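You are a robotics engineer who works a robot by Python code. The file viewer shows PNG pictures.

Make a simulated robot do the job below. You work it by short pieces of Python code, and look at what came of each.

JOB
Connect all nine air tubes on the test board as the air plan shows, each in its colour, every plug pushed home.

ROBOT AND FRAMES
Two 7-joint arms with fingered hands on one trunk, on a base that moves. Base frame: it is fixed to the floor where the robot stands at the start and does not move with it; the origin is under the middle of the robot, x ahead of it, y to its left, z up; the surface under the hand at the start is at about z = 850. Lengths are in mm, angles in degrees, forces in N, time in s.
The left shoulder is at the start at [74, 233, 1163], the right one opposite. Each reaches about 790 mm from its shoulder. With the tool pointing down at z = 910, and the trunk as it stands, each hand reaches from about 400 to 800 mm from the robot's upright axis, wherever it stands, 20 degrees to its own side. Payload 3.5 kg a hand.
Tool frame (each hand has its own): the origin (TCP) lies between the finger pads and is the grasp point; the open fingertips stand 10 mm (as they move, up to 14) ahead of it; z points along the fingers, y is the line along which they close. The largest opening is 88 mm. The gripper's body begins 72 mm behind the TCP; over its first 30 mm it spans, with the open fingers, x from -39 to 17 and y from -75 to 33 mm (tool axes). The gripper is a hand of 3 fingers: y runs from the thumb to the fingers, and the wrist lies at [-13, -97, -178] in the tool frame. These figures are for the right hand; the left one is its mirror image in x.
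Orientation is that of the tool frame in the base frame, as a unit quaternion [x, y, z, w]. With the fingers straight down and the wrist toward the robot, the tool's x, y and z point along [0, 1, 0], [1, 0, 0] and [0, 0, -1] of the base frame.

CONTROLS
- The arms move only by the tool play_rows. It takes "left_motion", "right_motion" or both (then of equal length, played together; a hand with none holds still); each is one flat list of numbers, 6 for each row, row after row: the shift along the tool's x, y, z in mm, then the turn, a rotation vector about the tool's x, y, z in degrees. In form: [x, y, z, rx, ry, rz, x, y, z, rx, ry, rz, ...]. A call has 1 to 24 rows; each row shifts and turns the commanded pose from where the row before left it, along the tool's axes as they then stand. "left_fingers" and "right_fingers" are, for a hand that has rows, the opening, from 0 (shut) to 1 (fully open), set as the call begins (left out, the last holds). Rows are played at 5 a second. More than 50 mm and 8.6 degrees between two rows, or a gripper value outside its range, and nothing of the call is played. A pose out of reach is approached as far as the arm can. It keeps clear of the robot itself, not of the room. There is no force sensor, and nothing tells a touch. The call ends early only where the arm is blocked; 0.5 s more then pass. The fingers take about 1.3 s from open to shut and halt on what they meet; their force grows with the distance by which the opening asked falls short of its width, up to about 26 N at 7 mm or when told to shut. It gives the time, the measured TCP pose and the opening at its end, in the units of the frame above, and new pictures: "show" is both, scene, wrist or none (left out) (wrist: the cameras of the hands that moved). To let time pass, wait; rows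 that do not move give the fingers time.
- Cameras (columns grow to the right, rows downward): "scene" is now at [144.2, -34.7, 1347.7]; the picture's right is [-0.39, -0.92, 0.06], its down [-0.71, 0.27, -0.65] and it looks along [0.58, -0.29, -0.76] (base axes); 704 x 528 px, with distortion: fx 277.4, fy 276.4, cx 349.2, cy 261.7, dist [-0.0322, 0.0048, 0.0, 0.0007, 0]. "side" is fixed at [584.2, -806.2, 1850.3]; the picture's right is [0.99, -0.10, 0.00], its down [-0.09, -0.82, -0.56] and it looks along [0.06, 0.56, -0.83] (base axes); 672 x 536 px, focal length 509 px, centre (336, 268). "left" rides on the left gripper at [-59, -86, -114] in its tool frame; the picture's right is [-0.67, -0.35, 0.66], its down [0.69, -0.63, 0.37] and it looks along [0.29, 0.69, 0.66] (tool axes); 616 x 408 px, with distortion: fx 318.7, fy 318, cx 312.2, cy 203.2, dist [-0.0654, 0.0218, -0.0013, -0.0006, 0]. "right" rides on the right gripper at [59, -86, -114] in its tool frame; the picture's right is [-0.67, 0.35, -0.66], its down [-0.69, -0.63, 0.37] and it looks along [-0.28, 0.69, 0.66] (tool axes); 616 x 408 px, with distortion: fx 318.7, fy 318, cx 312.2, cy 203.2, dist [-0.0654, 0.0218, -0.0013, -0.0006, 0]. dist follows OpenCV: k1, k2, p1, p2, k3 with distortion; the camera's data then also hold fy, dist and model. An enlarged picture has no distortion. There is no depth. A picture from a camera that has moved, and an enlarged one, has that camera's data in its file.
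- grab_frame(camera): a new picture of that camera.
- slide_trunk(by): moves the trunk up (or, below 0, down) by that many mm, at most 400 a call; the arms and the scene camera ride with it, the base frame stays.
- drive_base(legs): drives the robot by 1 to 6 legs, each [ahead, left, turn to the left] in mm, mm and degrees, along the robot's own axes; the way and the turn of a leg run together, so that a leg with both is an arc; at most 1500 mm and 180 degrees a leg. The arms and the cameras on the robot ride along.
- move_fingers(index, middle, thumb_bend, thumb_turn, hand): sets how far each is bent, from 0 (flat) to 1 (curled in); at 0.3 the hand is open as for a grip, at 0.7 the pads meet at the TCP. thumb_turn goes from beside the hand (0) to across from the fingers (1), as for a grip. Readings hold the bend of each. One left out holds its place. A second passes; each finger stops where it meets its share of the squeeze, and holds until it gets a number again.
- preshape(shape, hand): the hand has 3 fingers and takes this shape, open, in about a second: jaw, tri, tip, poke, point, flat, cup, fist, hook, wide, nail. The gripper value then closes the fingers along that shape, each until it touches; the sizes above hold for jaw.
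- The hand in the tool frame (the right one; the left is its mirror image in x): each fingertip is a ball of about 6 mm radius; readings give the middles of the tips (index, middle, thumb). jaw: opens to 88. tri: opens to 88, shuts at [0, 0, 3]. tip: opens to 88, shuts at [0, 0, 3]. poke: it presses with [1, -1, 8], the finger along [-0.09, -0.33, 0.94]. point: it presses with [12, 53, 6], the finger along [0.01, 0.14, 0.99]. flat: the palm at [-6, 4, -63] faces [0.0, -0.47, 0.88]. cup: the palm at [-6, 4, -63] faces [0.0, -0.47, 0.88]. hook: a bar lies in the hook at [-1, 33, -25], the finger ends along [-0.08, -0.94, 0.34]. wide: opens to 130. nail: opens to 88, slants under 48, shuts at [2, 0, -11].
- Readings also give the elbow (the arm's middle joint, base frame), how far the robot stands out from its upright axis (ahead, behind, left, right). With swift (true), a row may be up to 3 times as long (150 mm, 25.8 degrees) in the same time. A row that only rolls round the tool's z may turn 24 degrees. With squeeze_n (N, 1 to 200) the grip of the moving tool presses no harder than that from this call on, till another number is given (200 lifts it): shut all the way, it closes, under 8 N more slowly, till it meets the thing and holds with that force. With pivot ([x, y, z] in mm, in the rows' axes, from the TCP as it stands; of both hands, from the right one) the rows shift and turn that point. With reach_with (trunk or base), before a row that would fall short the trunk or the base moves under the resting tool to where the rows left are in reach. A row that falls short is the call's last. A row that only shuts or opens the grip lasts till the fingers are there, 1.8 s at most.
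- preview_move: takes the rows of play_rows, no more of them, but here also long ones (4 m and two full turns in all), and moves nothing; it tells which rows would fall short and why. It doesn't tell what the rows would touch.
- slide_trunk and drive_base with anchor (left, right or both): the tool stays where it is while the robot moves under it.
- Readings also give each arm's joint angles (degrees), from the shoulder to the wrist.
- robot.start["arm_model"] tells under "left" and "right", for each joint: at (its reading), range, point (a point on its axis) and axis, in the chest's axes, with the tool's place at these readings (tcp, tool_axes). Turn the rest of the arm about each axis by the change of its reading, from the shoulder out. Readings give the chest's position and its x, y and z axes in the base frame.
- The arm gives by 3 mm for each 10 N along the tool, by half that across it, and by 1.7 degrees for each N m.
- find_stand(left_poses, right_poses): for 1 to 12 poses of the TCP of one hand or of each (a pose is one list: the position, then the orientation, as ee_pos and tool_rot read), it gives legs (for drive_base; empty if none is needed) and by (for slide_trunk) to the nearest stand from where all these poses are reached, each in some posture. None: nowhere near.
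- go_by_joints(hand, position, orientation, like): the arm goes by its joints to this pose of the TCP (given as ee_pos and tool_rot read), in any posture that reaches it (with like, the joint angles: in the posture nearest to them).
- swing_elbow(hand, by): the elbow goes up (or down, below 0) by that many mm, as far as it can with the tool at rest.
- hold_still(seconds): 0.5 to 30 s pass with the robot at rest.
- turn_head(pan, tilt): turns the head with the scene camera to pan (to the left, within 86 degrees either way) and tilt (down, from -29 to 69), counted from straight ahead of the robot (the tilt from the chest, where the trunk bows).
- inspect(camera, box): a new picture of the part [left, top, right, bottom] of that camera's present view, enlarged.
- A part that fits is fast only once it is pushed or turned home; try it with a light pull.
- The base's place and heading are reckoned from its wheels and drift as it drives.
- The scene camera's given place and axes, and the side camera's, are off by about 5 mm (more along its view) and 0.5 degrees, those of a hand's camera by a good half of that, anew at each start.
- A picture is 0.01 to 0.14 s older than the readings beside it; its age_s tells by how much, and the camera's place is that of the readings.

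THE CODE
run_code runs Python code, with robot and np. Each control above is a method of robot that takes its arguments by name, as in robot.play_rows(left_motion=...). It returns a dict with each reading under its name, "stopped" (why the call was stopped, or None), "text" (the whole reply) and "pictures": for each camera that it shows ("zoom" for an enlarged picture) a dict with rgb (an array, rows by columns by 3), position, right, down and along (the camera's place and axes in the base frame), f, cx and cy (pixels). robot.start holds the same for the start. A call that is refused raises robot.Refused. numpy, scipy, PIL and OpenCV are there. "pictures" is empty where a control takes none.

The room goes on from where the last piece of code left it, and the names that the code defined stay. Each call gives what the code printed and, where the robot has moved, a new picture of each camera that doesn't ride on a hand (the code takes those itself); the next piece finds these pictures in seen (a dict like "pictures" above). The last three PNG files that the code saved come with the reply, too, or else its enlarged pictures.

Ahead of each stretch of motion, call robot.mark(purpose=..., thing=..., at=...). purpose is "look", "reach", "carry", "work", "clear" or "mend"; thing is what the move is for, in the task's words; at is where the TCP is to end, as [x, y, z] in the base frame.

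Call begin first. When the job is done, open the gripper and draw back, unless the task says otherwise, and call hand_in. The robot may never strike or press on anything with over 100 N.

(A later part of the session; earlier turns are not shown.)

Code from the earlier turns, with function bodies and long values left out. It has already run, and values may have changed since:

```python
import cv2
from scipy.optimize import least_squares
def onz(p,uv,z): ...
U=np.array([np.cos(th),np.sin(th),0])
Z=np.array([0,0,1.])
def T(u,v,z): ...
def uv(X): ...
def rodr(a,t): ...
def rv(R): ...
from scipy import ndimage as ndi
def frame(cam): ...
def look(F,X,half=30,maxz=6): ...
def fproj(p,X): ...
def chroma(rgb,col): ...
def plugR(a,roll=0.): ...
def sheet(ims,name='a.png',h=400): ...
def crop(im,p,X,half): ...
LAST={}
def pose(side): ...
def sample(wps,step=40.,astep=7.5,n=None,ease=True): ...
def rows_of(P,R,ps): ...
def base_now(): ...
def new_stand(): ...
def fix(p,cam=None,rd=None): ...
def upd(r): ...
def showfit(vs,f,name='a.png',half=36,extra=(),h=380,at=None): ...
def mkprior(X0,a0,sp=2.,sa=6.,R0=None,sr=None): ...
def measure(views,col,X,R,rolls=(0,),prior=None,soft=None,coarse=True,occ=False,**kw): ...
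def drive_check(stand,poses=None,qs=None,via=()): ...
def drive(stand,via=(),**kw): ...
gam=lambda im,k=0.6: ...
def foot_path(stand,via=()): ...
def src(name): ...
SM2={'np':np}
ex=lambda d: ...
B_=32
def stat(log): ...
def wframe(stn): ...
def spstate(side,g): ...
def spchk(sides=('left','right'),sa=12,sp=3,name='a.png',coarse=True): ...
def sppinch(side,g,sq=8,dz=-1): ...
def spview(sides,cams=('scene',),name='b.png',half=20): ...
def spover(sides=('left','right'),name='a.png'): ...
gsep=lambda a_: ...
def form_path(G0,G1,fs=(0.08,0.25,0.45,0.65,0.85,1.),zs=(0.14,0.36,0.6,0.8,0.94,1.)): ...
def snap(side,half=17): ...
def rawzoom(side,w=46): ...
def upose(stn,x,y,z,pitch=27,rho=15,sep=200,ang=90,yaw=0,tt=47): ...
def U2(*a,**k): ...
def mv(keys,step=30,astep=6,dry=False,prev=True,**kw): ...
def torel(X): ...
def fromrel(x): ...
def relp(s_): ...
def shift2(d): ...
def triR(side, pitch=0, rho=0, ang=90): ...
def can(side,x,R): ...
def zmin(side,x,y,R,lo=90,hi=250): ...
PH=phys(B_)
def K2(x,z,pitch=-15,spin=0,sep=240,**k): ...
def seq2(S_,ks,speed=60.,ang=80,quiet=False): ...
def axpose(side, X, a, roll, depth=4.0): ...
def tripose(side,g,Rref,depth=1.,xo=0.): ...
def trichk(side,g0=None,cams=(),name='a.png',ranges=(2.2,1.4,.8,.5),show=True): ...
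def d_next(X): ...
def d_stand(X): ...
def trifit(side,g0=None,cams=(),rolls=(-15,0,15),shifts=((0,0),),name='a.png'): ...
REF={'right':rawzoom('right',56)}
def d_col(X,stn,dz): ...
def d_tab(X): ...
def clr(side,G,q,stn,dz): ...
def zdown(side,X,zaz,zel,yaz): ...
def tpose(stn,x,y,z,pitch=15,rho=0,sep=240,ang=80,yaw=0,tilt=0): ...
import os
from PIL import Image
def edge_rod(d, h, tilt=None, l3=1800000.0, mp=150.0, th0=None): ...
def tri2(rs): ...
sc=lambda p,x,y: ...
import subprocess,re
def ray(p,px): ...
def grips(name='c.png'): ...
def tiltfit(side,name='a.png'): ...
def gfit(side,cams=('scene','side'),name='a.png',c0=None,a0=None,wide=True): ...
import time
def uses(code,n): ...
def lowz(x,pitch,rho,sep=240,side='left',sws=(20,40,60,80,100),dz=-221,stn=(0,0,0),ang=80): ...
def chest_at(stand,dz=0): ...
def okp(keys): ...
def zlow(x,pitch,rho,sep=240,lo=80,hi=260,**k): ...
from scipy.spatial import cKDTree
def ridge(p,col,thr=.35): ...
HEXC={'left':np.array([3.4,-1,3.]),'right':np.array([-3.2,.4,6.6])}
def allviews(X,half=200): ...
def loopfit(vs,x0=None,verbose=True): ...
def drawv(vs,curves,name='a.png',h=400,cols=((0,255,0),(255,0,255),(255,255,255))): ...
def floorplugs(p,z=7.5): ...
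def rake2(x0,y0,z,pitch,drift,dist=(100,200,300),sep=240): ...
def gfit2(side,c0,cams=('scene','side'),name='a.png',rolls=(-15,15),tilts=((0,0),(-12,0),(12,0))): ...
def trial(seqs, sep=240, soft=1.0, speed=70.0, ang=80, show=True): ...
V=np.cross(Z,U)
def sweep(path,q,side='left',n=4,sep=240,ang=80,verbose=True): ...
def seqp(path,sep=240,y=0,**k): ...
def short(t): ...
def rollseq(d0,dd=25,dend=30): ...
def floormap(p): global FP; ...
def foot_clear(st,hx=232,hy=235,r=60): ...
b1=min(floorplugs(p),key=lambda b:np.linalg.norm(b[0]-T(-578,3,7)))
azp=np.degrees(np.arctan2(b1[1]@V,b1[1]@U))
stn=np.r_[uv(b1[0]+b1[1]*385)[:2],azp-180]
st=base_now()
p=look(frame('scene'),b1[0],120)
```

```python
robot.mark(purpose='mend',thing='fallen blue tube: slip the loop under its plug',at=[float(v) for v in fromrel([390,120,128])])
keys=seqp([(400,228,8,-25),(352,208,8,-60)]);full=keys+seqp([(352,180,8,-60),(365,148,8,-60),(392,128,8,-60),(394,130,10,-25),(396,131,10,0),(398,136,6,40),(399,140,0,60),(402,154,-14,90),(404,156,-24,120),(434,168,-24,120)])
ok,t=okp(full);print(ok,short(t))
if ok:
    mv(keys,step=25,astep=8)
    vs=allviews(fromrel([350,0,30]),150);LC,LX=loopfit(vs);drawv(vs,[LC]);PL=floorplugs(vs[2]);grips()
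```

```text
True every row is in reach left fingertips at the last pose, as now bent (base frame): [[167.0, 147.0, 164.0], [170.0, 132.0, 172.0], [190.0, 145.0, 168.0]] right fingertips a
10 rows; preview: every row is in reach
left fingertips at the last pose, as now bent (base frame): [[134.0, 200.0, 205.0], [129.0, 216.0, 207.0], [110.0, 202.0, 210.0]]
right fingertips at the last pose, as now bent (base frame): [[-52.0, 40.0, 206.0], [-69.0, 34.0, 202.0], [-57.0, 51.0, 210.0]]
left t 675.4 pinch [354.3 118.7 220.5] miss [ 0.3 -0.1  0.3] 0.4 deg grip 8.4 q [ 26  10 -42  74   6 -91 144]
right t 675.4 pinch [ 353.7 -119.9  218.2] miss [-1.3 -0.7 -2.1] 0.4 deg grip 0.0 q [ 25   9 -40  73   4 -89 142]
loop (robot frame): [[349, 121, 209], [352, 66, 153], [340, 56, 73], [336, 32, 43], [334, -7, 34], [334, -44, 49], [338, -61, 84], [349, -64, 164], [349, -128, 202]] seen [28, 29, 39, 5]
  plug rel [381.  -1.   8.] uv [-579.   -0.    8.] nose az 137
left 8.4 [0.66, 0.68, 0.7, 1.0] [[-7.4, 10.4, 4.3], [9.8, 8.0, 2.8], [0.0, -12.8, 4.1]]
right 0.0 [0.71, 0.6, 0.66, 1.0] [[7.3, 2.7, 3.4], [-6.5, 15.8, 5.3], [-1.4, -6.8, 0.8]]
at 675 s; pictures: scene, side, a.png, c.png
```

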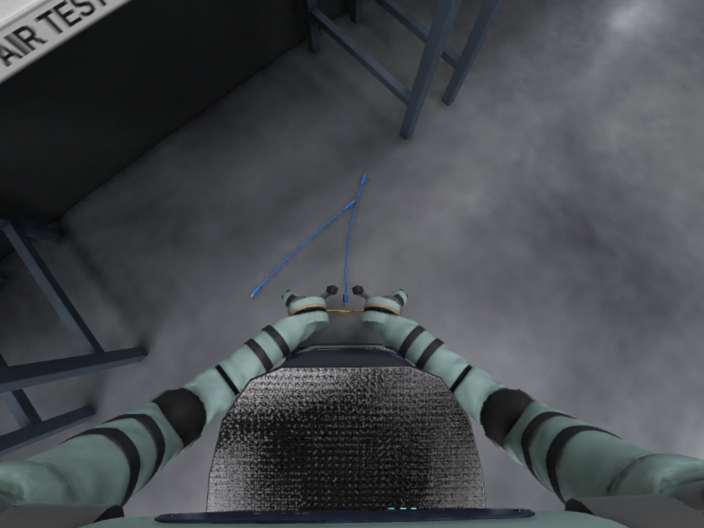

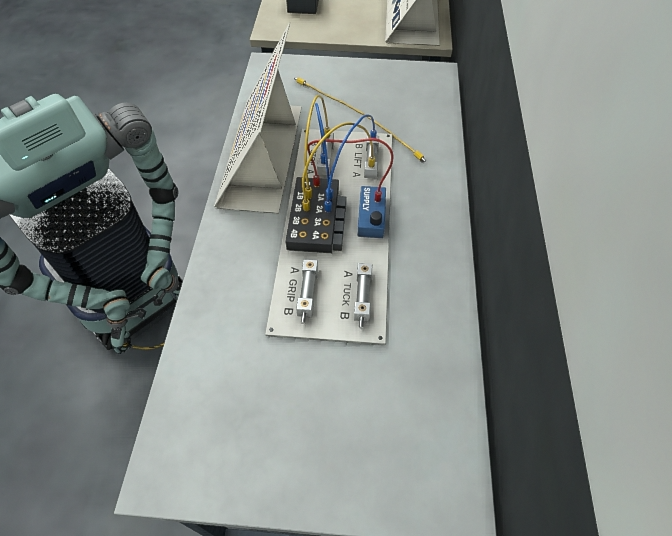

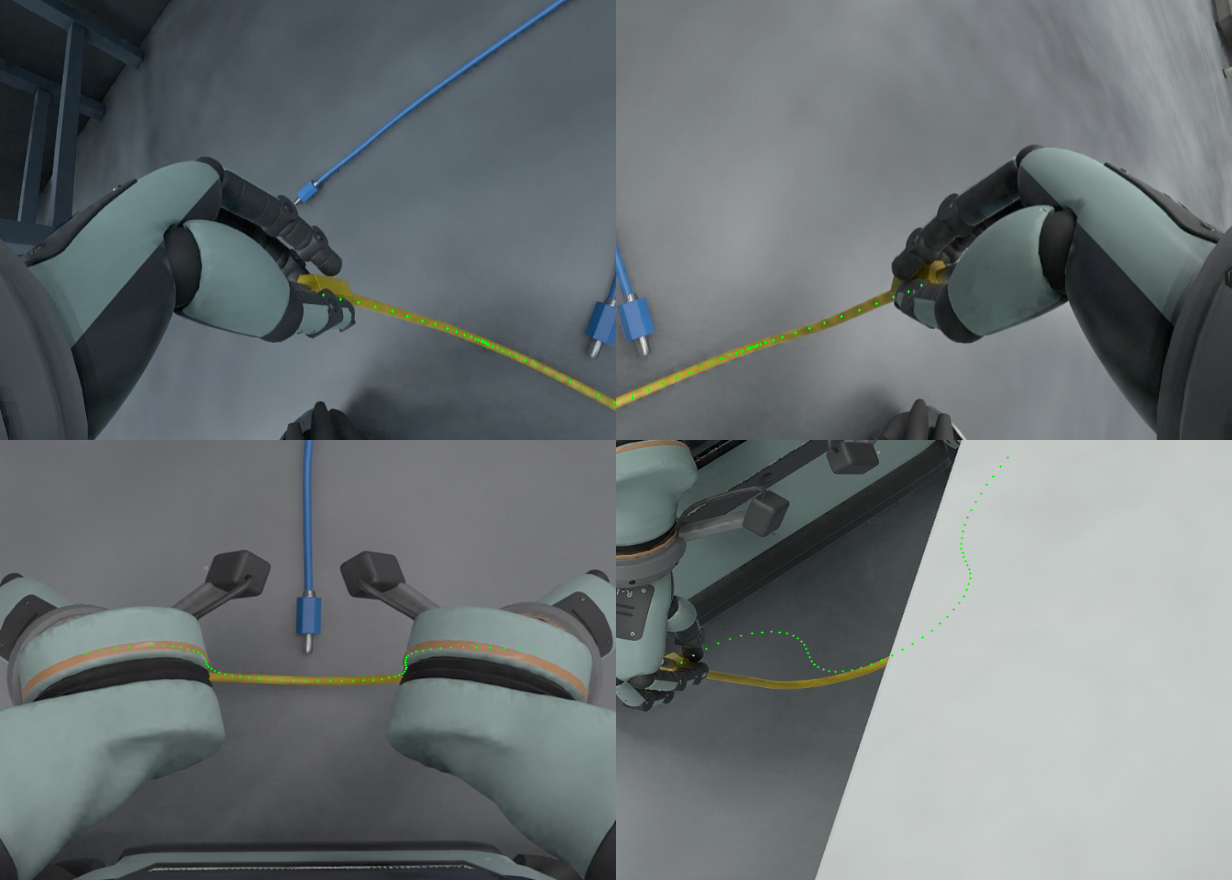

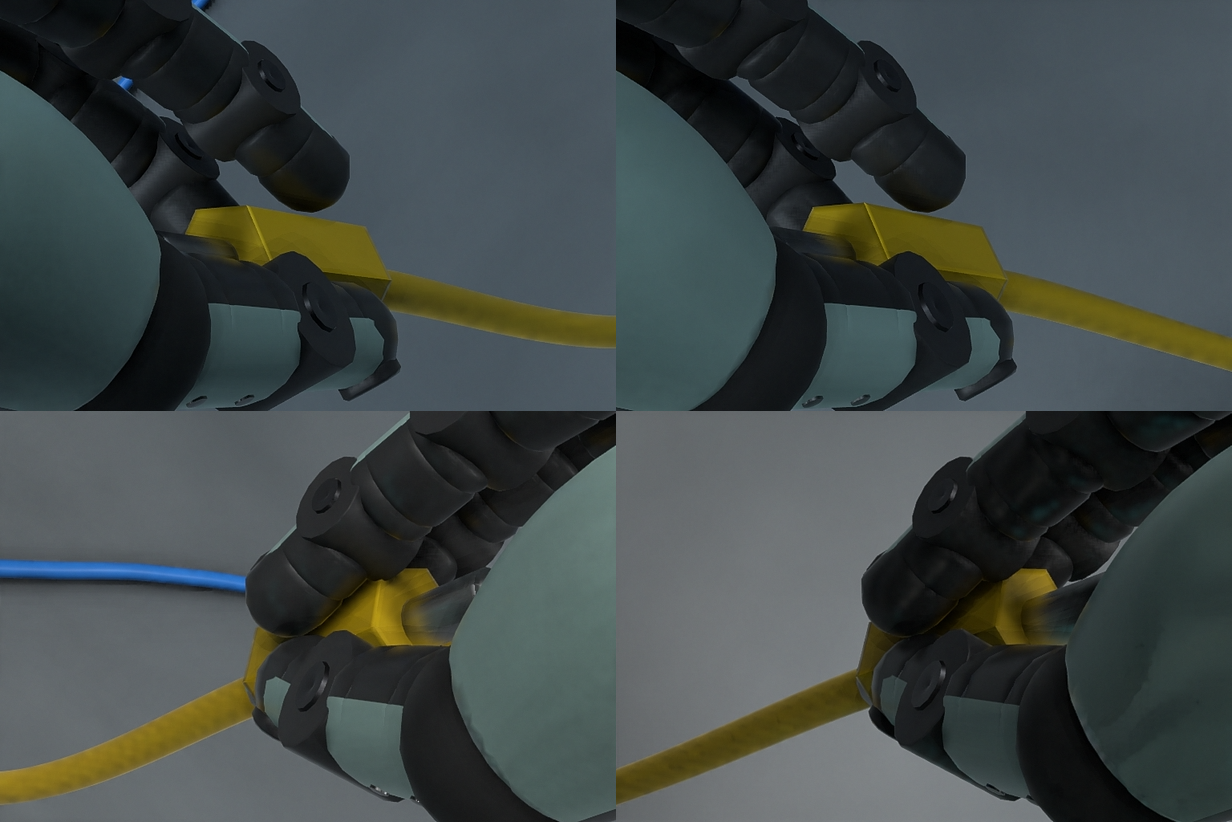

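```python
def ridge(p,col,thr=.35):
    ch=chroma(p['rgb'],col)
    if col=='y': f=np.asarray(p['rgb']).astype(np.float32);ch=ch*np.clip((f[...,1]/(f[...,0]+1)-.66)/.08,0,1)
    ch=cv2.GaussianBlur(ch,(0,0),.8);m=ch>thr;d=ndi.gaussian_filter(ndi.distance_transform_edt(m),1.);gy,gx=np.gradient(d);hyy,hyx=np.gradient(gy);hxy,hxx=np.gradient(gx)
    tr=(hxx+hyy)/2;l=tr-np.sqrt(((hxx-hyy)/2)**2+hxy**2);an=.5*np.arctan2(2*hxy,hxx-hyy)+np.pi/2;nx,ny=np.cos(an),np.sin(an);t=-(gx*nx+gy*ny)/np.minimum(l,-1e-3)
    k=m&(l<-.08)&(np.abs(t)<.6);y,x=np.nonzero(k);return np.c_[x+t[k]*nx[k],y+t[k]*ny[k]],d[k]
def floorshot(X,half=45,cams=('scene','left','right','side'),name='a.png'):
    ims=[];out={}
    for c in cams:
        p=look(frame(c),X,half)
        if p is not None: out[c]=p;ims.append(crop(gam(p['rgb'],.7),p,X,half))
    sheet(ims,name,400);return out
XB=PL[0][0];st=base_now()
mv(seqp([(352,180,8,-60),(365,148,8,-60),(392,128,8,-60)]),step=18)
r=upd(robot.drive_base(legs=[[88.,0,0]]));new_stand();st=base_now();print(st,LAST['time_s'],torel(XB))
o_=floorshot(XB,60);PL=floorplugs(o_['scene']);grips()
```

```text
7 rows; preview: every row is in reach
left fingertips at the last pose, as now bent (base frame): [[160.0, 169.0, 125.0], [155.0, 185.0, 127.0], [137.0, 171.0, 130.0]]
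right fingertips at the last pose, as now bent (base frame): [[-25.0, 10.0, 128.0], [-42.0, 4.0, 124.0], [-29.0, 22.0, 132.0]]
left t 678.1 pinch [393.6 117.7 140.5] miss [-0.8 -0.2  0.2] 0.1 deg grip 8.5 q [ 47   0 -52  24   4 -60 148]
right t 678.1 pinch [ 395.4 -118.6  140.2] miss [ 0.9 -1.2 -0.1] 0.3 deg grip 0.0 q [ 49  -3 -50  18   1 -56 148]
[-796.36  200.78  -42.66] 679.8 [296.31  -0.26   7.5 ]
  plug rel [298.  -1.   8.] uv [-578.   -1.    8.] nose az 138
left 8.5 [0.66, 0.68, 0.7, 1.0] [[-7.4, 10.4, 4.3], [9.8, 8.0, 2.8], [0.0, -12.8, 4.1]]
right 0.0 [0.71, 0.6, 0.66, 1.0] [[7.3, 2.7, 3.4], [-6.5, 15.8, 5.3], [-1.4, -6.8, 0.8]]
at 683 s; pictures: scene, side, a.png, c.png
```

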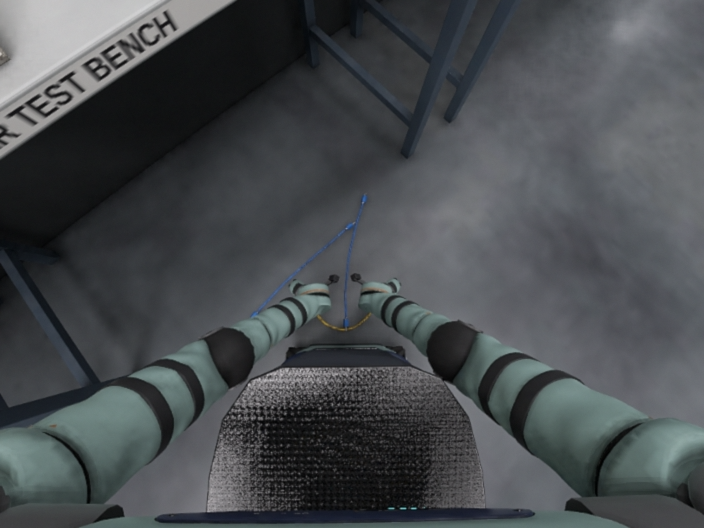

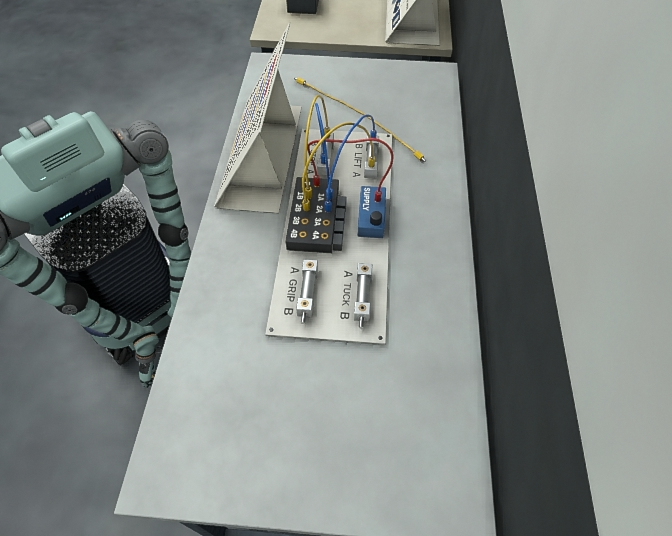

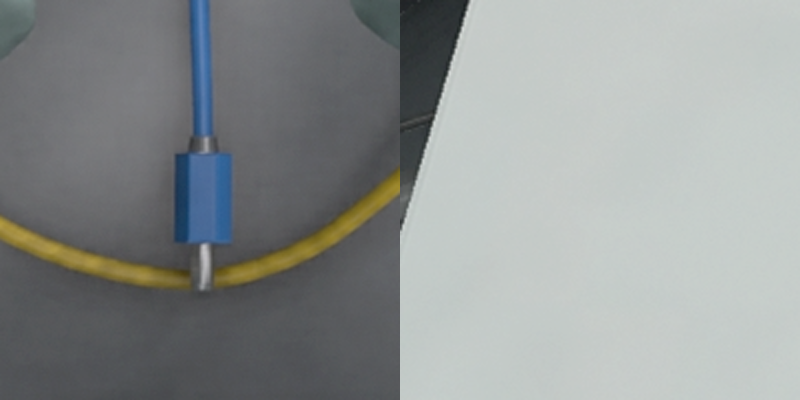

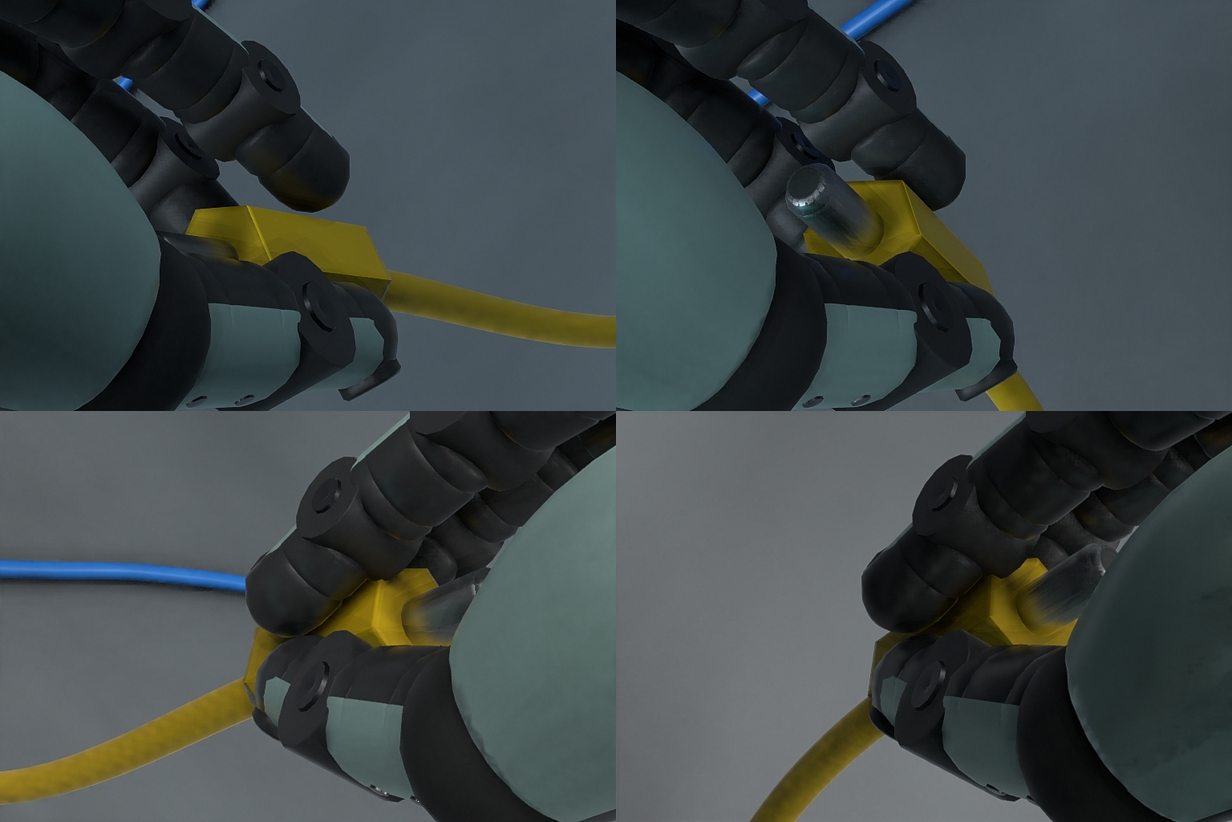

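```python
def playpath(keys,step=20,astep=8,ease=False):
    W={s_:[G[s_] for G in keys] for s_ in ('left','right')};N=max(len(sample([pose(s_)]+W[s_],step,astep,None,ease)) for s_ in W);PS={s_:sample([pose(s_)]+W[s_],step,astep,N,ease) for s_ in W};RW={s_:rows_of(*pose(s_),PS[s_]) for s_ in W}
    k=int(np.ceil(N/24));sz=int(np.ceil(N/k))
    for i in range(0,N,sz):
        r=upd(robot.play_rows(left_motion=RW['left'][6*i:6*(i+sz)],right_motion=RW['right'][6*i:6*(i+sz)]));j=min(i+sz,N)-1
        if r.get('stopped') or max(np.linalg.norm(pose(s_)[0]-PS[s_][j][0]) for s_ in W)>10: print('SHORT',[l for l in r['text'].split('\n') if 'hand' in l or 'stop' in l]);break
    for s_ in W: print(s_,N,'rows t',LAST['time_s'],'pinch',relp(s_),'miss',(pose(s_)[0]-PS[s_][-1][0]).round(1),'%.1f deg'%np.degrees(np.linalg.norm(rv(pose(s_)[1].T@PS[s_][-1][1]))),'q',np.round(LAST[s_+'_joint angles']).astype(int))
path=[(406,131,8,-60),(408,132,10,-25),(410,134,10,0),(412,141,6,40),(414,147,0,60),(418,160,-14,90),(421,162,-24,120)]
ok,t=okp(seqp(path+[(450,175,-24,120)]));print(ok,short(t))
if ok:
    playpath(seqp(path[:1]),step=8);playpath(seqp(path[1:]),astep=8.3)
    o_=floorshot(XB,60,cams=('scene','left','right'));PL=floorplugs(o_['scene']);grips()
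```

```text
True every row is in reach left fingertips at the last pose, as now bent (base frame): [[233.0, 71.0, 170.0], [237.0, 57.0, 179.0], [256.0, 69.0, 175.0]] right fingertips at t
left 2 rows t 686.9 pinch [406.1 118.2 143.6] miss [-1.8  1.3  0.3] 0.4 deg q [ 50  -1 -51  20   4 -58 146]
right 2 rows t 686.9 pinch [ 407.3 -120.5  143.3] miss [-2.1 -0.7 -0. ] 0.2 deg q [ 49  -2 -49  20   2 -57 146]
left 24 rows t 692.8 pinch [417.3 127.2 171.1] miss [ 1.8  0.3 -1. ] 0.4 deg q [ 42  20 -45  40 -89  42  11]
right 24 rows t 692.8 pinch [ 416.6 -125.   172.2] miss [0.5 0.2 0.1] 0.2 deg q [ 42  19 -41  40 -96  45  12]
  plug rel [384.  -1.   8.] uv [-515.  -60.    8.] nose az 155
left 8.2 [0.66, 0.69, 0.7, 1.0] [[-7.4, 10.4, 4.3], [9.8, 7.2, 2.7], [0.2, -11.7, 4.0]]
right 0.0 [0.69, 0.6, 0.66, 1.0] [[7.2, 3.9, 4.2], [-6.5, 15.8, 5.3], [-1.2, -5.8, 0.0]]
at 693 s; pictures: scene, side, a.png, c.png
```

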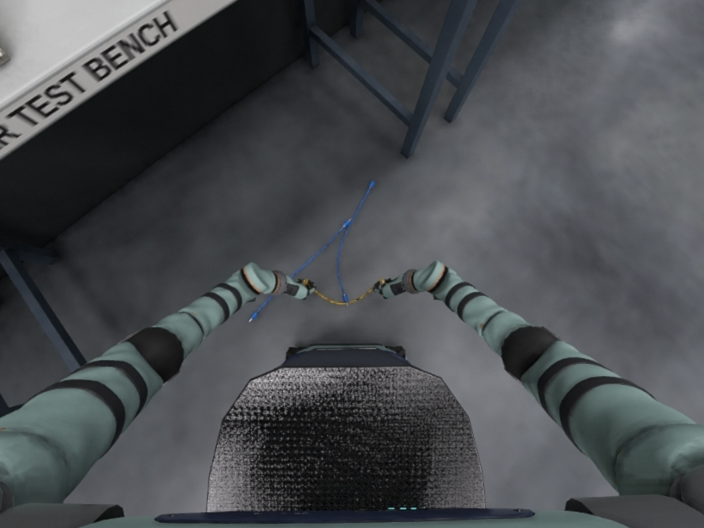

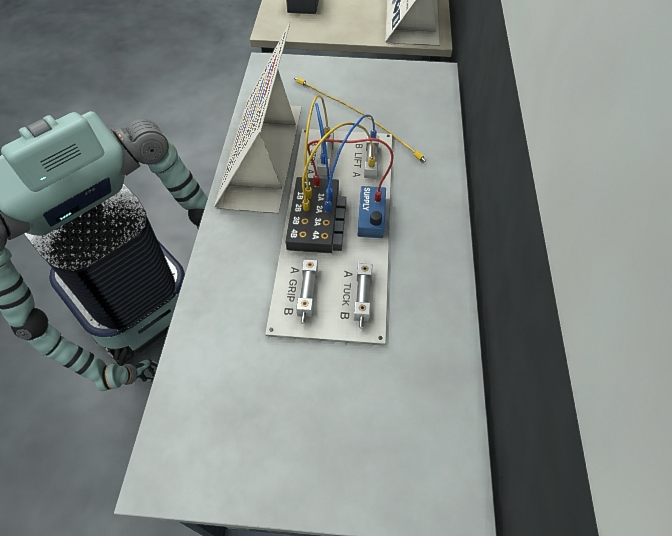

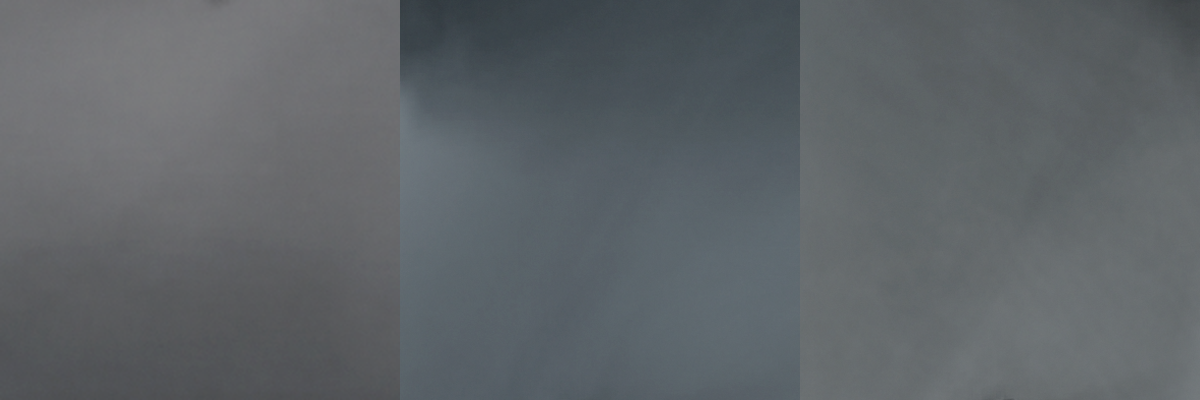

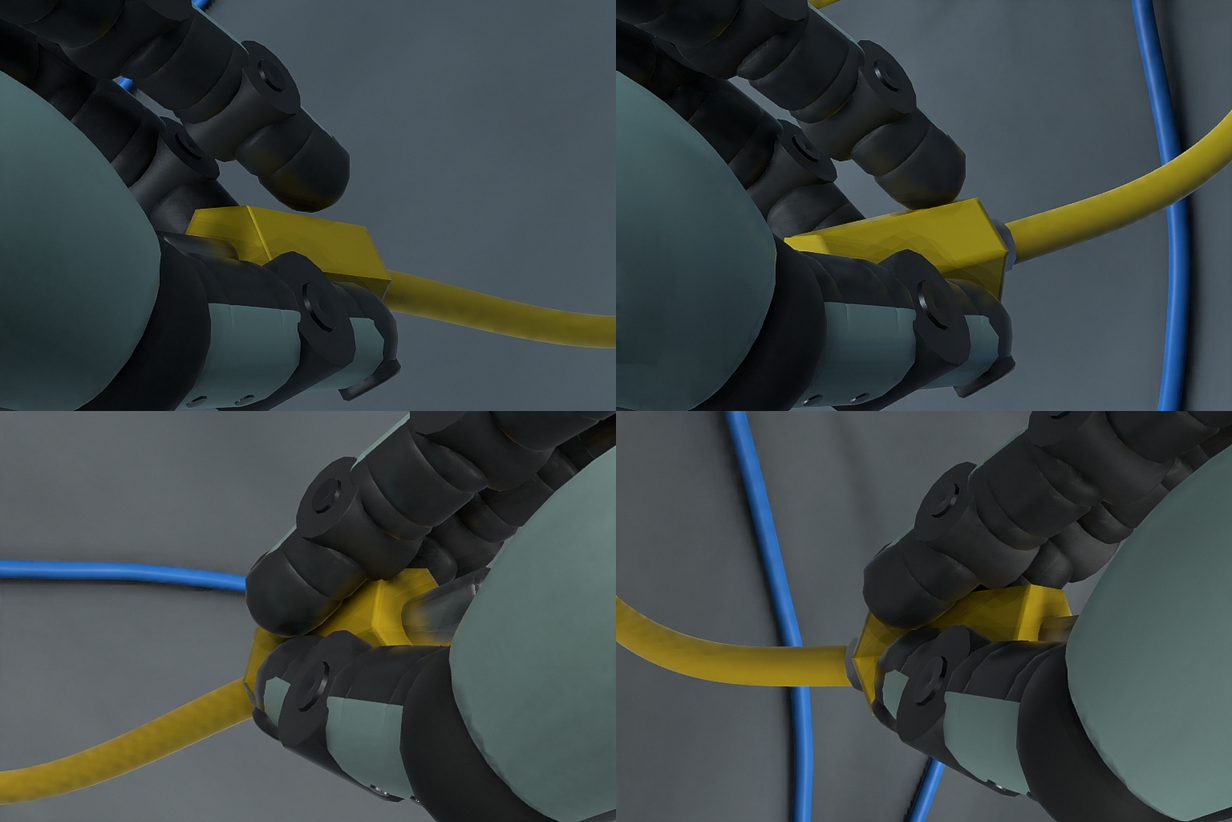

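```python
XB=PL[0][0];o_=floorshot(XB,45,cams=('scene','left','right'),name='b.png')
vs=allviews(fromrel([400,0,30]),150);LC,LX=loopfit(vs);drawv(vs[:3],[LC]);print(LAST['time_s'])
```

```text
loop (robot frame): [[425, 121, 163], [411, 112, 86], [400, 69, 25], [428, 51, 14], [452, 37, 38], [461, 19, 71], [456, -12, 89], [444, -89, 100], [424, -112, 162]] seen [34, 23, 11]
692.8
at 693 s; pictures: b.png, a.png
```

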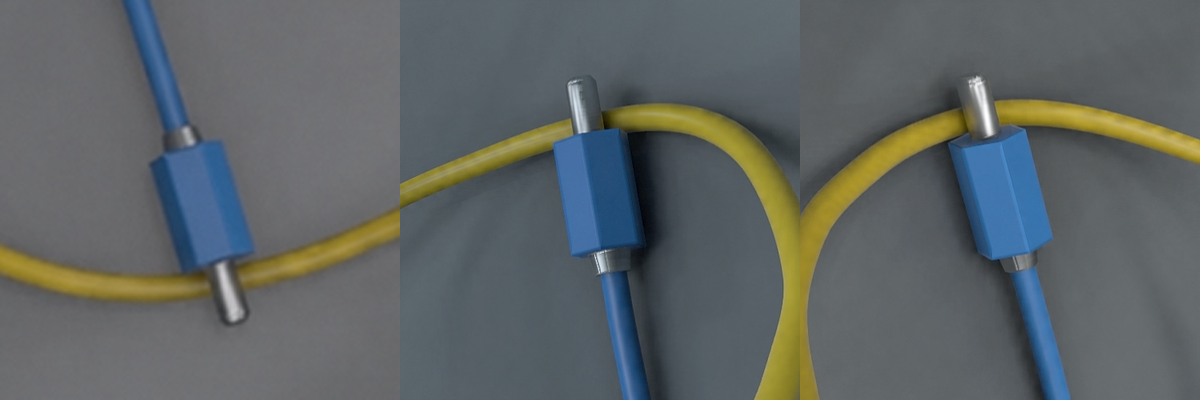

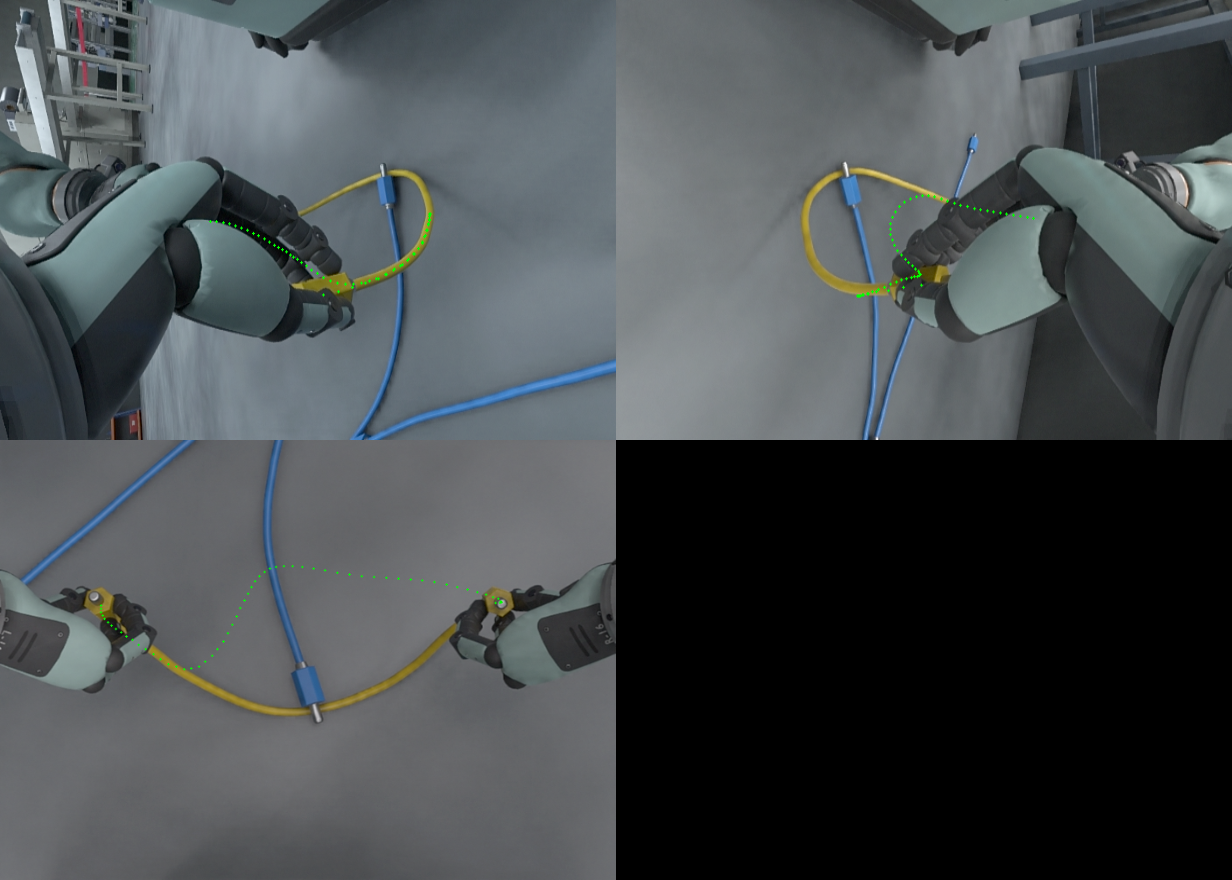

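```python
def plugfit(X,a,vs,name='a.png',half=36):
    best=None
    for pit in (0,8):
        a_=a*np.cos(np.radians(pit))+Z*np.sin(np.radians(pit));g=measure(vs,'b',X+Z*pit*.25,plugR(a_,0),rolls=(0,20,40),prior=mkprior(X,a_,5,10),soft=[0]+[1.5]*(len(vs)-1))
        if g.get('score',0)>(best or {}).get('score',0): best=g
    g=best;ns=np.array([g['R']@[np.cos(t),np.sin(t),0] for t in np.radians(np.arange(30,390,60))])
    print('plug rel',torel(g['X']).round(1),'pitch %.1f'%np.degrees(np.arcsin(g['a'][2])),'az %.0f'%np.degrees(np.arctan2(g['a']@V,g['a']@U)),'flat off %.0f'%np.degrees(np.arccos(ns[:,2].max())),'inl %.2f n %d'%(g['inl'],g['n']),g['off'].round(1).tolist());showfit([dict(p,rgb=gam(p['rgb'],.7)) for p in vs],g,name,h=400,half=half);return g
def loopnear(g,vs,x0=16,span=24):
    # local parabola of the loop in the plug's frame (x to the nose, z up)
    ex=g['a'];ey=np.cross(Z,ex);ey/=np.linalg.norm(ey);ez=np.cross(ex,ey);Rg=np.array([ex,ey,ez]).T;ys=np.r_[np.linspace(-span,-9,8),np.linspace(9,span,8)];Q=[]
    for p,of in zip(vs,g['off']):
        q=dict(p);q['position']=p['position']-of[0]*p['right']-of[1]*p['down'];rr=ridge(p,'y')[0];Q.append((q,rr,cKDTree(rr)))
    cur=lambda c,y:g['X']+np.c_[c[0]+c[1]*y+c[2]*y*y/100,y,c[3]+c[4]*y+c[5]*y*y/100]@Rg.T
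    c=np.array([x0,0,-.5,-6,0,.3])
    for it in range(8):
        M=[]
        for q,rr,tr_ in Q:
            u_=fproj(q,cur(c,ys));tg=fproj(q,cur(c,ys+.5))-u_;nn=np.c_[-tg[:,1],tg[:,0]]/np.linalg.norm(tg,axis=1)[:,None];d,i=tr_.query(u_);M.append((q,rr[i],nn,((g['X']-q['position'])@q['along'])/q['f']))
        s=least_squares(lambda c:np.concatenate([((fproj(q,cur(c,ys))-t)*nn).sum(1)*k for q,t,nn,k in M]),c,loss='cauchy',f_scale=max(.3,3-it*.5));c=s.x
    print('loop in plug frame: x %.1f z %.1f skew %.0f slope %.0f'%(c[0],c[3],np.degrees(np.arctan(c[1])),np.degrees(np.arctan(c[4]))),'height %.1f'%cur(c,np.array([0.]))[0,2],'rms %.2f'%np.sqrt(np.median(s.fun**2)));return c
vs=[o_['left'],o_['right'],o_['scene']];gB=plugfit(PL[0][0],PL[0][1],vs);c_=loopnear(gB,vs)
```

```text
plug rel [382.2  -0.6   8.3] pitch 3.3 az 154 flat off 5 inl 0.68 n 120 [[0.0, 0.0], [-0.2, -0.6], [-0.2, -0.4]]
loop in plug frame: x 16.7 z -4.6 skew 8 slope 1 height 4.6 rms 0.10
at 693 s; pictures: a.png
```

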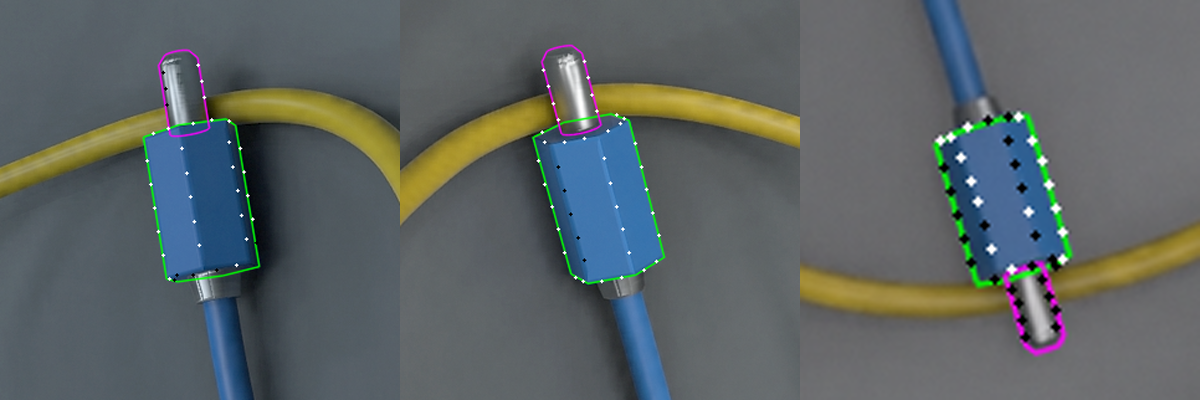

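```python
def loopinit(apex):
    E={s_:pose(s_)[0]+pose(s_)[1]@HEXC[s_] for s_ in HEXC};m=(E['left']+E['right'])/2;h=(E['left']-E['right'])/2;d=apex-m
    U_=np.array([[1,0],[.96,.26],[.87,.52],[.66,.76],[.37,.93],[0,1]]);U_=np.vstack([U_,(U_*[-1,1])[-2::-1]]);return m+U_[:,:1]*h+U_[:,1:]*d
vs=allviews(fromrel([400,0,30]),150);LC,LX=loopfit(vs[:3],loopinit(gB['X']+gB['a']*16-Z*5));drawv(vs[:3],[LC])
r_=torel(LC);tg=np.gradient(r_,axis=0);tg/=np.linalg.norm(tg,axis=1)[:,None]
for i in range(0,61,4): print(i,r_[i].round(),tg[i].round(2))
for s_ in ('left','right'): print(s_,(wframe(st)[1].T@pose(s_)[1][:,2]).round(2))
```

```text
loop (robot frame): [[425, 121, 163], [412, 110, 86], [381, 66, 29], [367, 34, 10], [365, -4, 4], [376, -42, 9], [394, -72, 27], [425, -112, 87], [424, -112, 162]] seen [41, 44, 47]
0 [425. 121. 163.] [-0.01 -0.03 -1.  ]
4 [423. 119. 131.] [-0.15 -0.09 -0.99]
8 [416. 114. 100.] [-0.27 -0.22 -0.94]
12 [406. 104.  73.] [-0.36 -0.43 -0.83]
16 [394.  88.  49.] [-0.4  -0.61 -0.68]
20 [381.  66.  29.] [-0.4  -0.72 -0.57]
24 [369.  41.  13.] [-0.28 -0.88 -0.38]
28 [364.  11.   5.] [-0.03 -0.99 -0.14]
32 [368. -20.   4.] [ 0.26 -0.96  0.09]
36 [379. -49.  11.] [ 0.43 -0.83  0.36]
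40 [394. -72.  27.] [ 0.49 -0.64  0.59]
44 [409. -90.  48.] [ 0.47 -0.5   0.73]
48 [ 422. -105.   73.] [ 0.26 -0.46  0.85]
52 [ 426. -118.  102.] [ 0.03 -0.34  0.94]
56 [ 425. -124.  133.] [-0.05  0.05  1.  ]
60 [ 424. -112.  162.] [-0.    0.58  0.81]
left [ 0.41 -0.17 -0.9 ]
right [ 0.4   0.17 -0.9 ]
at 693 s; pictures: a.png
```

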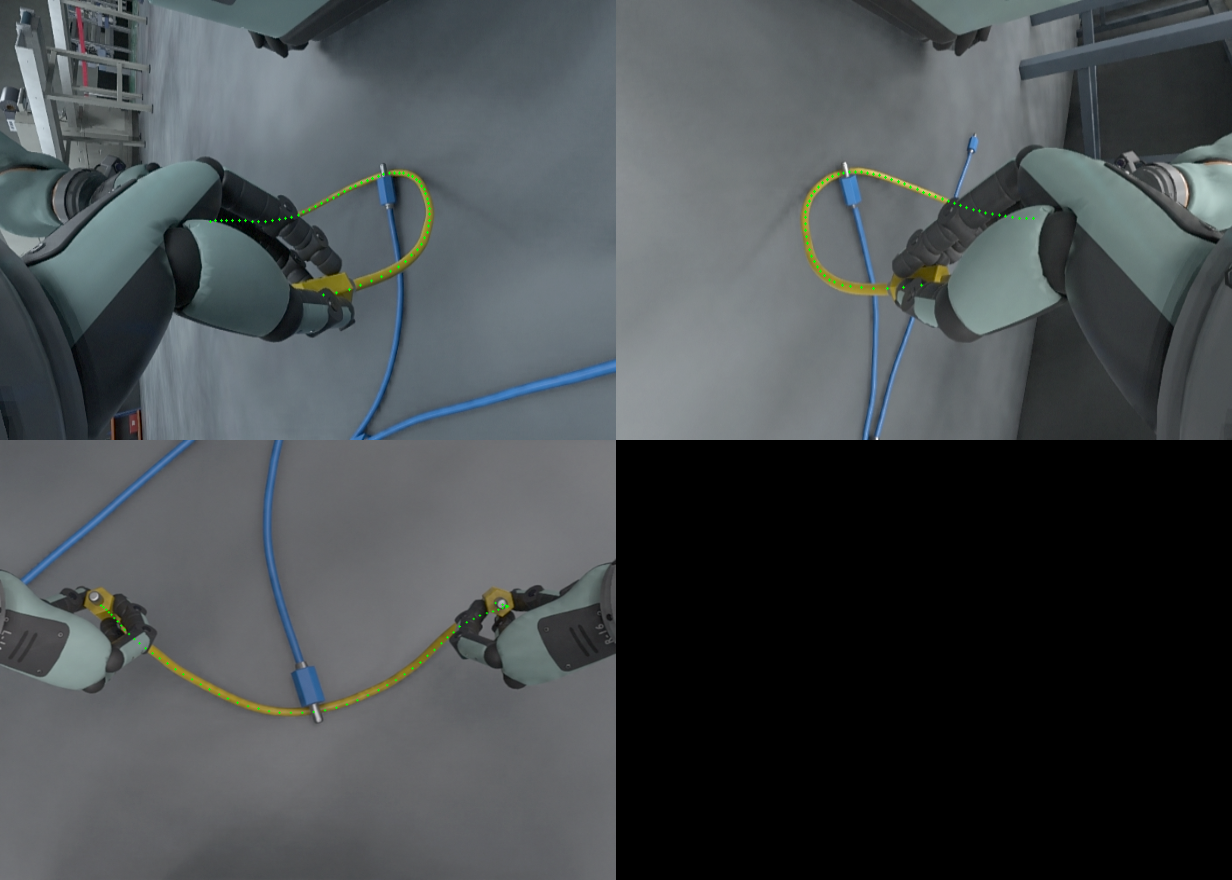

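```python
Fs={c:frame(c) for c in ('scene','side','left','right')}
ims=[]
for c,X,h in (('left',fromrel([230,-60,60]),150),('right',fromrel([230,60,60]),150),('side',fromrel([230,-60,80]),200),('scene',fromrel([215,0,60]),200)):
    p=look(Fs[c],X,h)
    if p is None:
        p=fix(robot.inspect(camera=c,box=[200,0,420,140] if c=='left' else [200,0,420,140])['pictures']['zoom'],c)
    ims.append(cv2.resize(gam(p['rgb'],.6),(660,480)));Fs[c+'z']=p
Image.fromarray(np.vstack([np.hstack(ims[:2]),np.hstack(ims[2:])])).save('a.png');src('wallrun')
```

```text
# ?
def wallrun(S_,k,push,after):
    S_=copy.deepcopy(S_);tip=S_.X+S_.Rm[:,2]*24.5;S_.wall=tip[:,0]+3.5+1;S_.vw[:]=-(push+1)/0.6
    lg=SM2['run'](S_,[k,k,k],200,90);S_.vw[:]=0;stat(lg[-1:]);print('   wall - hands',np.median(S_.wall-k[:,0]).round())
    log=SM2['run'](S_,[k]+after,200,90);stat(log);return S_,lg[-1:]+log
at 693 s; pictures: a.png
```

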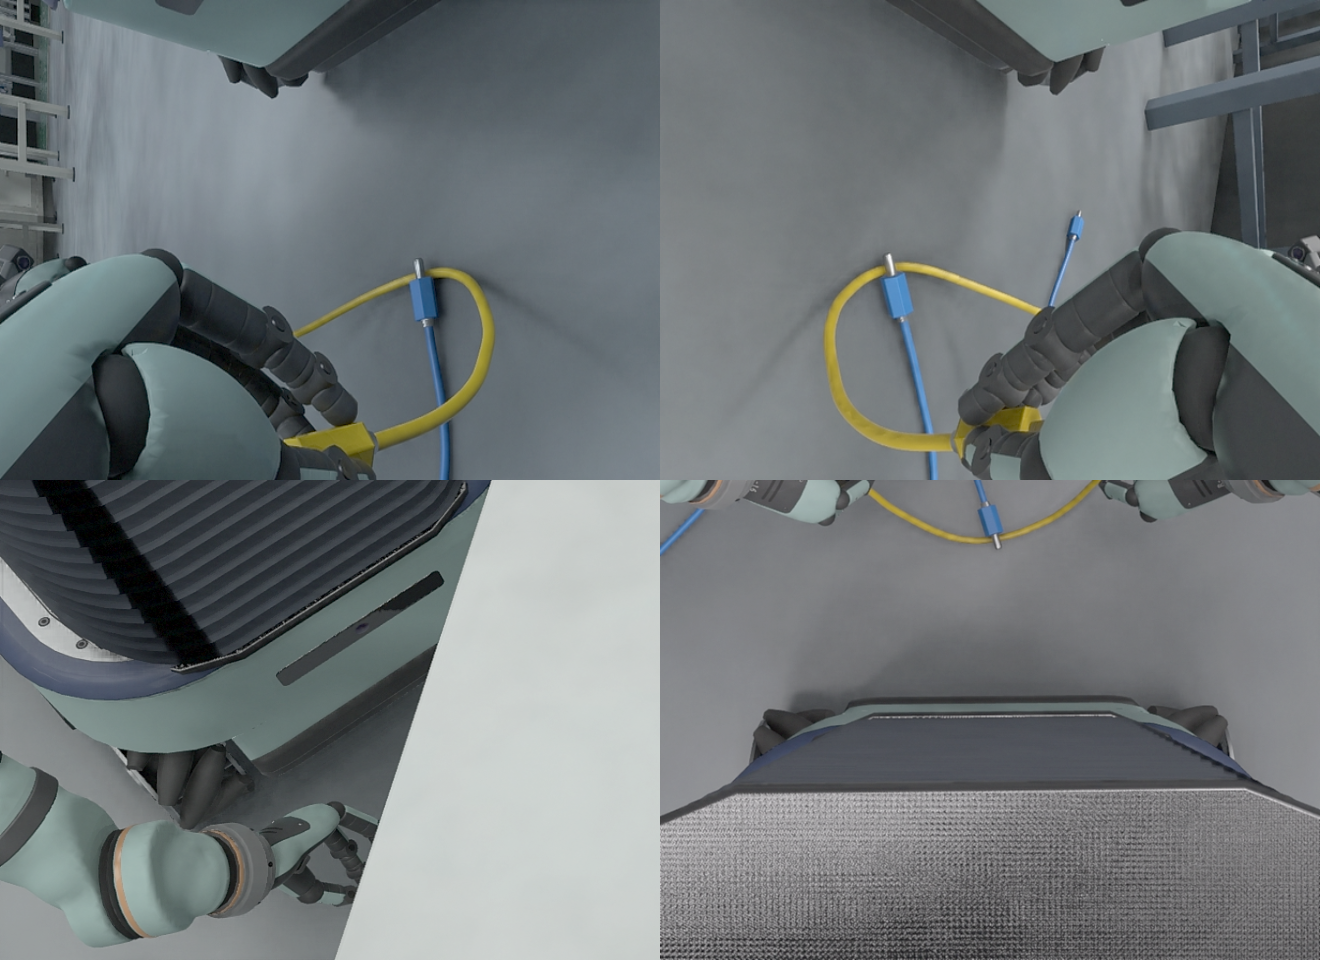

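```python
import shutil, importlib
print(os.cpu_count(), [x for x in ('gcc','cc','clang','tcc','g++') if shutil.which(x)], [m for m in ('numba','jax','torch','cffi','llvmlite','cython') if importlib.util.find_spec(m)])
PH0=PH
def setph(mu,Wp=None,B=32,seed=0):
    global PH,B_
    r=np.random.default_rng(seed);B_=B;mu=np.ones(B)*mu;Wp=r.uniform(.04,.07,B) if Wp is None else np.ones(B)*Wp;w=np.full(B,3e-4)
    PH=dict(EI=(Wp+440*w)*r.uniform(52,60,B)**2,w=w,Wp=Wp,muf=mu,mut=mu,mus=mu*r.uniform(.5,1,B),muh=mu,edge=r.uniform(1,3.4,B))
mus=np.repeat([.25,.3,.35,.4,.45,.5,.6,.7],4);setph(mus)
real=[(-29,208,8,-60),(-29,180,8,-60),(-16,148,8,-60),(11,128,8,-60),(96,128,8,-60),(110,131,8,-60),(112,132,10,-25),(114,134,10,0),(116,141,6,40),(118,147,0,60),(122,160,-14,90),(125,162,-10,120)]
t0=time.time();S_,log=trial(real,show=False);print(time.time()-t0)
for i in range(0,32,4): print('mu %.2f'%mus[i],'pushed',(-log[-1][1][i:i+4,0]).round(),'under',log[-1][0][i:i+4],'apex lag before roll',(96-(-log[3][3][i:i+4,12,0])).round())
```

```text
2 [] []
25.24629545211792
mu 0.25 pushed [78. 79. 79. 78.] under [[18], [17], [17], [17]] apex lag before roll [112. 112. 112. 112.]
mu 0.30 pushed [76. 77. 77. 76.] under [[18], [18], [18], [18]] apex lag before roll [112. 112. 112. 112.]
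mu 0.35 pushed [75. 74. 75. 74.] under [[18], [18], [18], [17]] apex lag before roll [112. 112. 112. 112.]
mu 0.40 pushed [73. 74. 73. 73.] under [[18], [17], [18], [18]] apex lag before roll [112. 112. 112. 112.]
mu 0.45 pushed [71. 73. 73. 71.] under [[18], [18], [18], [18]] apex lag before roll [112. 112. 112. 112.]
mu 0.50 pushed [42. 69. 71. 70.] under [[-19], [14], [18], [18]] apex lag before roll [112. 112. 113. 119.]
mu 0.60 pushed [28. 25. 32. 33.] under [[-25], [-30], [-24], [-24]] apex lag before roll [113. 112. 114. 116.]
mu 0.70 pushed [22. 66. 21. 67.] under [[-31], [14], [-31], [14]] apex lag before roll [114. 122. 116. 121.]
at 693 s; pictures: none, as the robot has not moved
```

```python
def runT(S,keys,Ts,ang=80,dt=8e-4,track=None):
    log=[];Ue=SM2['Uends']
    for k0,k1,T_ in zip(keys,keys[1:],Ts):
        n=int(T_/dt);S.spin=(k1[:,7]-k0[:,7])/T_;f=lambda i:(lambda k:Ue(k[:,:3],k[:,3],k[:,4],ang,k[:,5],k[:,6])[0])(k0+(k1-k0)*min(1,i/n))
        for i in range(n):
            if i%16==0: e0,e1=f(i),f(i+16)
            S.step(e0+(e1-e0)*(i%16+1)/16,dt=dt)
        log.append((S.under(),S.X.copy(),S.Rm[:,2].copy(),S.H.copy(),S.F.copy(),S.psi.copy()))
    return log
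def keyv(A,lag,z,psi,pitch,spin,roll=0,sep=240):
    # A: where the apex is meant to be (plug frame); psi: skew of the chord; lag: hands ahead of it; real z and pitch
    o=np.ones(B_);yaw=np.radians(90+psi)*o;n=np.stack([-np.sin(yaw),np.cos(yaw)],1);c=A+n*(lag*o)[:,None]
    return np.stack([c[:,0],c[:,1],(z-20)*o,yaw,sep*o,np.radians(roll)*o,-np.radians(pitch)*o,np.radians(spin)*o],1)
def lagof(z): return np.sqrt(np.maximum(0,181**2-(z-3.)**2))*.88
def evalA(Pm,mu,seed=0):
    # columns: psi, z, lateral offset of the apex, push direction (from -x), push length, pitch, roll, extra yaw
    setph(mu,B=len(Pm),seed=seed);psi,z,off_,dr,ln,pit,rol,dy=Pm.T;o=np.ones(B_);tg=np.stack([-np.sin(np.radians(psi)),np.cos(np.radians(psi))],1);nn=np.stack([-np.cos(np.radians(psi)),-np.sin(np.radians(psi))],1)
    C=np.stack([14+0*o,4.3*np.clip(psi/20,-1,1)+3*np.clip((psi-45)/45,0,1)],1)-nn*3.5+tg*off_[:,None]+nn*(off_**2/150)[:,None]*-1;D=np.stack([-np.cos(np.radians(dr)),-np.sin(np.radians(dr))],1)
    A0=C-nn*28;keys=[keyv(A0,20*o,190*o,psi,6,0,rol),keyv(A0,lagof(z)*.6,z,psi,pit,0,rol),keyv(C+nn*4,lagof(z),z,psi,pit,0,rol),keyv(C+nn*4+D*ln[:,None]/2,lagof(z),z,psi+dy/2,pit,85,rol),keyv(C+nn*4+D*ln[:,None],lagof(z),z,psi+dy,pit,170,rol),keyv(C+nn*4+D*ln[:,None]+[-35,0],lagof(z),z,psi+dy,pit,170,rol)]
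    S_=SM2['newU'](keys[0],80,**{**PH,'win':(7,17)});log=runT(S_,keys,(.6,.8,.8,.8,.5));return log
rng=np.random.default_rng(1);N_=120
Pm=np.c_[np.repeat([15,25,35,45,60,75,90,105],15),rng.uniform(128,165,N_),rng.uniform(-20,20,N_),np.zeros(N_),rng.uniform(10,50,N_),rng.uniform(-8,8,N_),np.zeros(N_),np.zeros(N_)];Pm[:,3]=Pm[:,0]*rng.uniform(.3,1.2,N_)
t0=time.time();log=evalA(Pm,.35);print(time.time()-t0)
for i in range(0,N_,15):
    print('psi',Pm[i,0],'before',[u for u in log[1][0][i:i+15]]);print('      end',[u for u in log[-1][0][i:i+15]],'max roll',np.degrees(np.abs(log[3][5][i:i+15]).max()).round())
```

```text
26.58397340774536
psi 15.0 before [[17], [17], [17], [18], [18], [18], [19], [19], [19], [19], [18], [17], [], [17], [17]]
      end [[16], [17], [17], [16], [16], [16], [16], [16], [16], [16], [16], [16], [17], [17], [17]] max roll 2.0
psi 25.0 before [[18], [19], [], [18], [18], [21], [18], [20], [24], [18], [19], [20], [18], [18], [20]]
      end [[16], [16], [16], [16], [17], [17], [17], [17], [18], [17], [16], [17], [16], [17], [17]] max roll 2.0
psi 35.0 before [[], [20], [21], [], [23], [25], [22], [20], [22], [24], [26], [], [], [20], []]
      end [[17], [19], [20], [18], [21], [18], [21], [20], [20], [17], [19], [], [18], [18], [19]] max roll 1.0
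psi 45.0 before [[24], [23], [], [25], [], [], [], [23], [24], [23], [23], [], [], [], [24]]
      end [[22], [23], [20], [23], [], [20], [21], [20], [20], [22], [23], [], [22], [], [22]] max roll 2.0
psi 60.0 before [[], [], [], [], [], [], [], [], [], [], [], [], [], [], []]
      end [[], [], [], [], [], [], [], [], [], [], [], [], [], [], []] max roll 0.0
psi 75.0 before [[], [], [], [], [], [], [], [], [], [], [], [], [], [], []]
      end [[], [], [], [], [], [], [], [], [], [], [], [], [], [], []] max roll 2.0
psi 90.0 before [[], [], [], [], [], [], [], [], [], [], [], [], [], [], []]
      end [[], [], [], [], [], [], [], [], [], [], [], [], [], [], []] max roll 1.0
psi 105.0 before [[], [], [], [], [], [], [], [], [], [], [], [], [], [], []]
      end [[], [], [], [], [], [], [], [], [], [], [], [], [], [], []] max roll 1.0
at 693 s; pictures: none, as the robot has not moved
```

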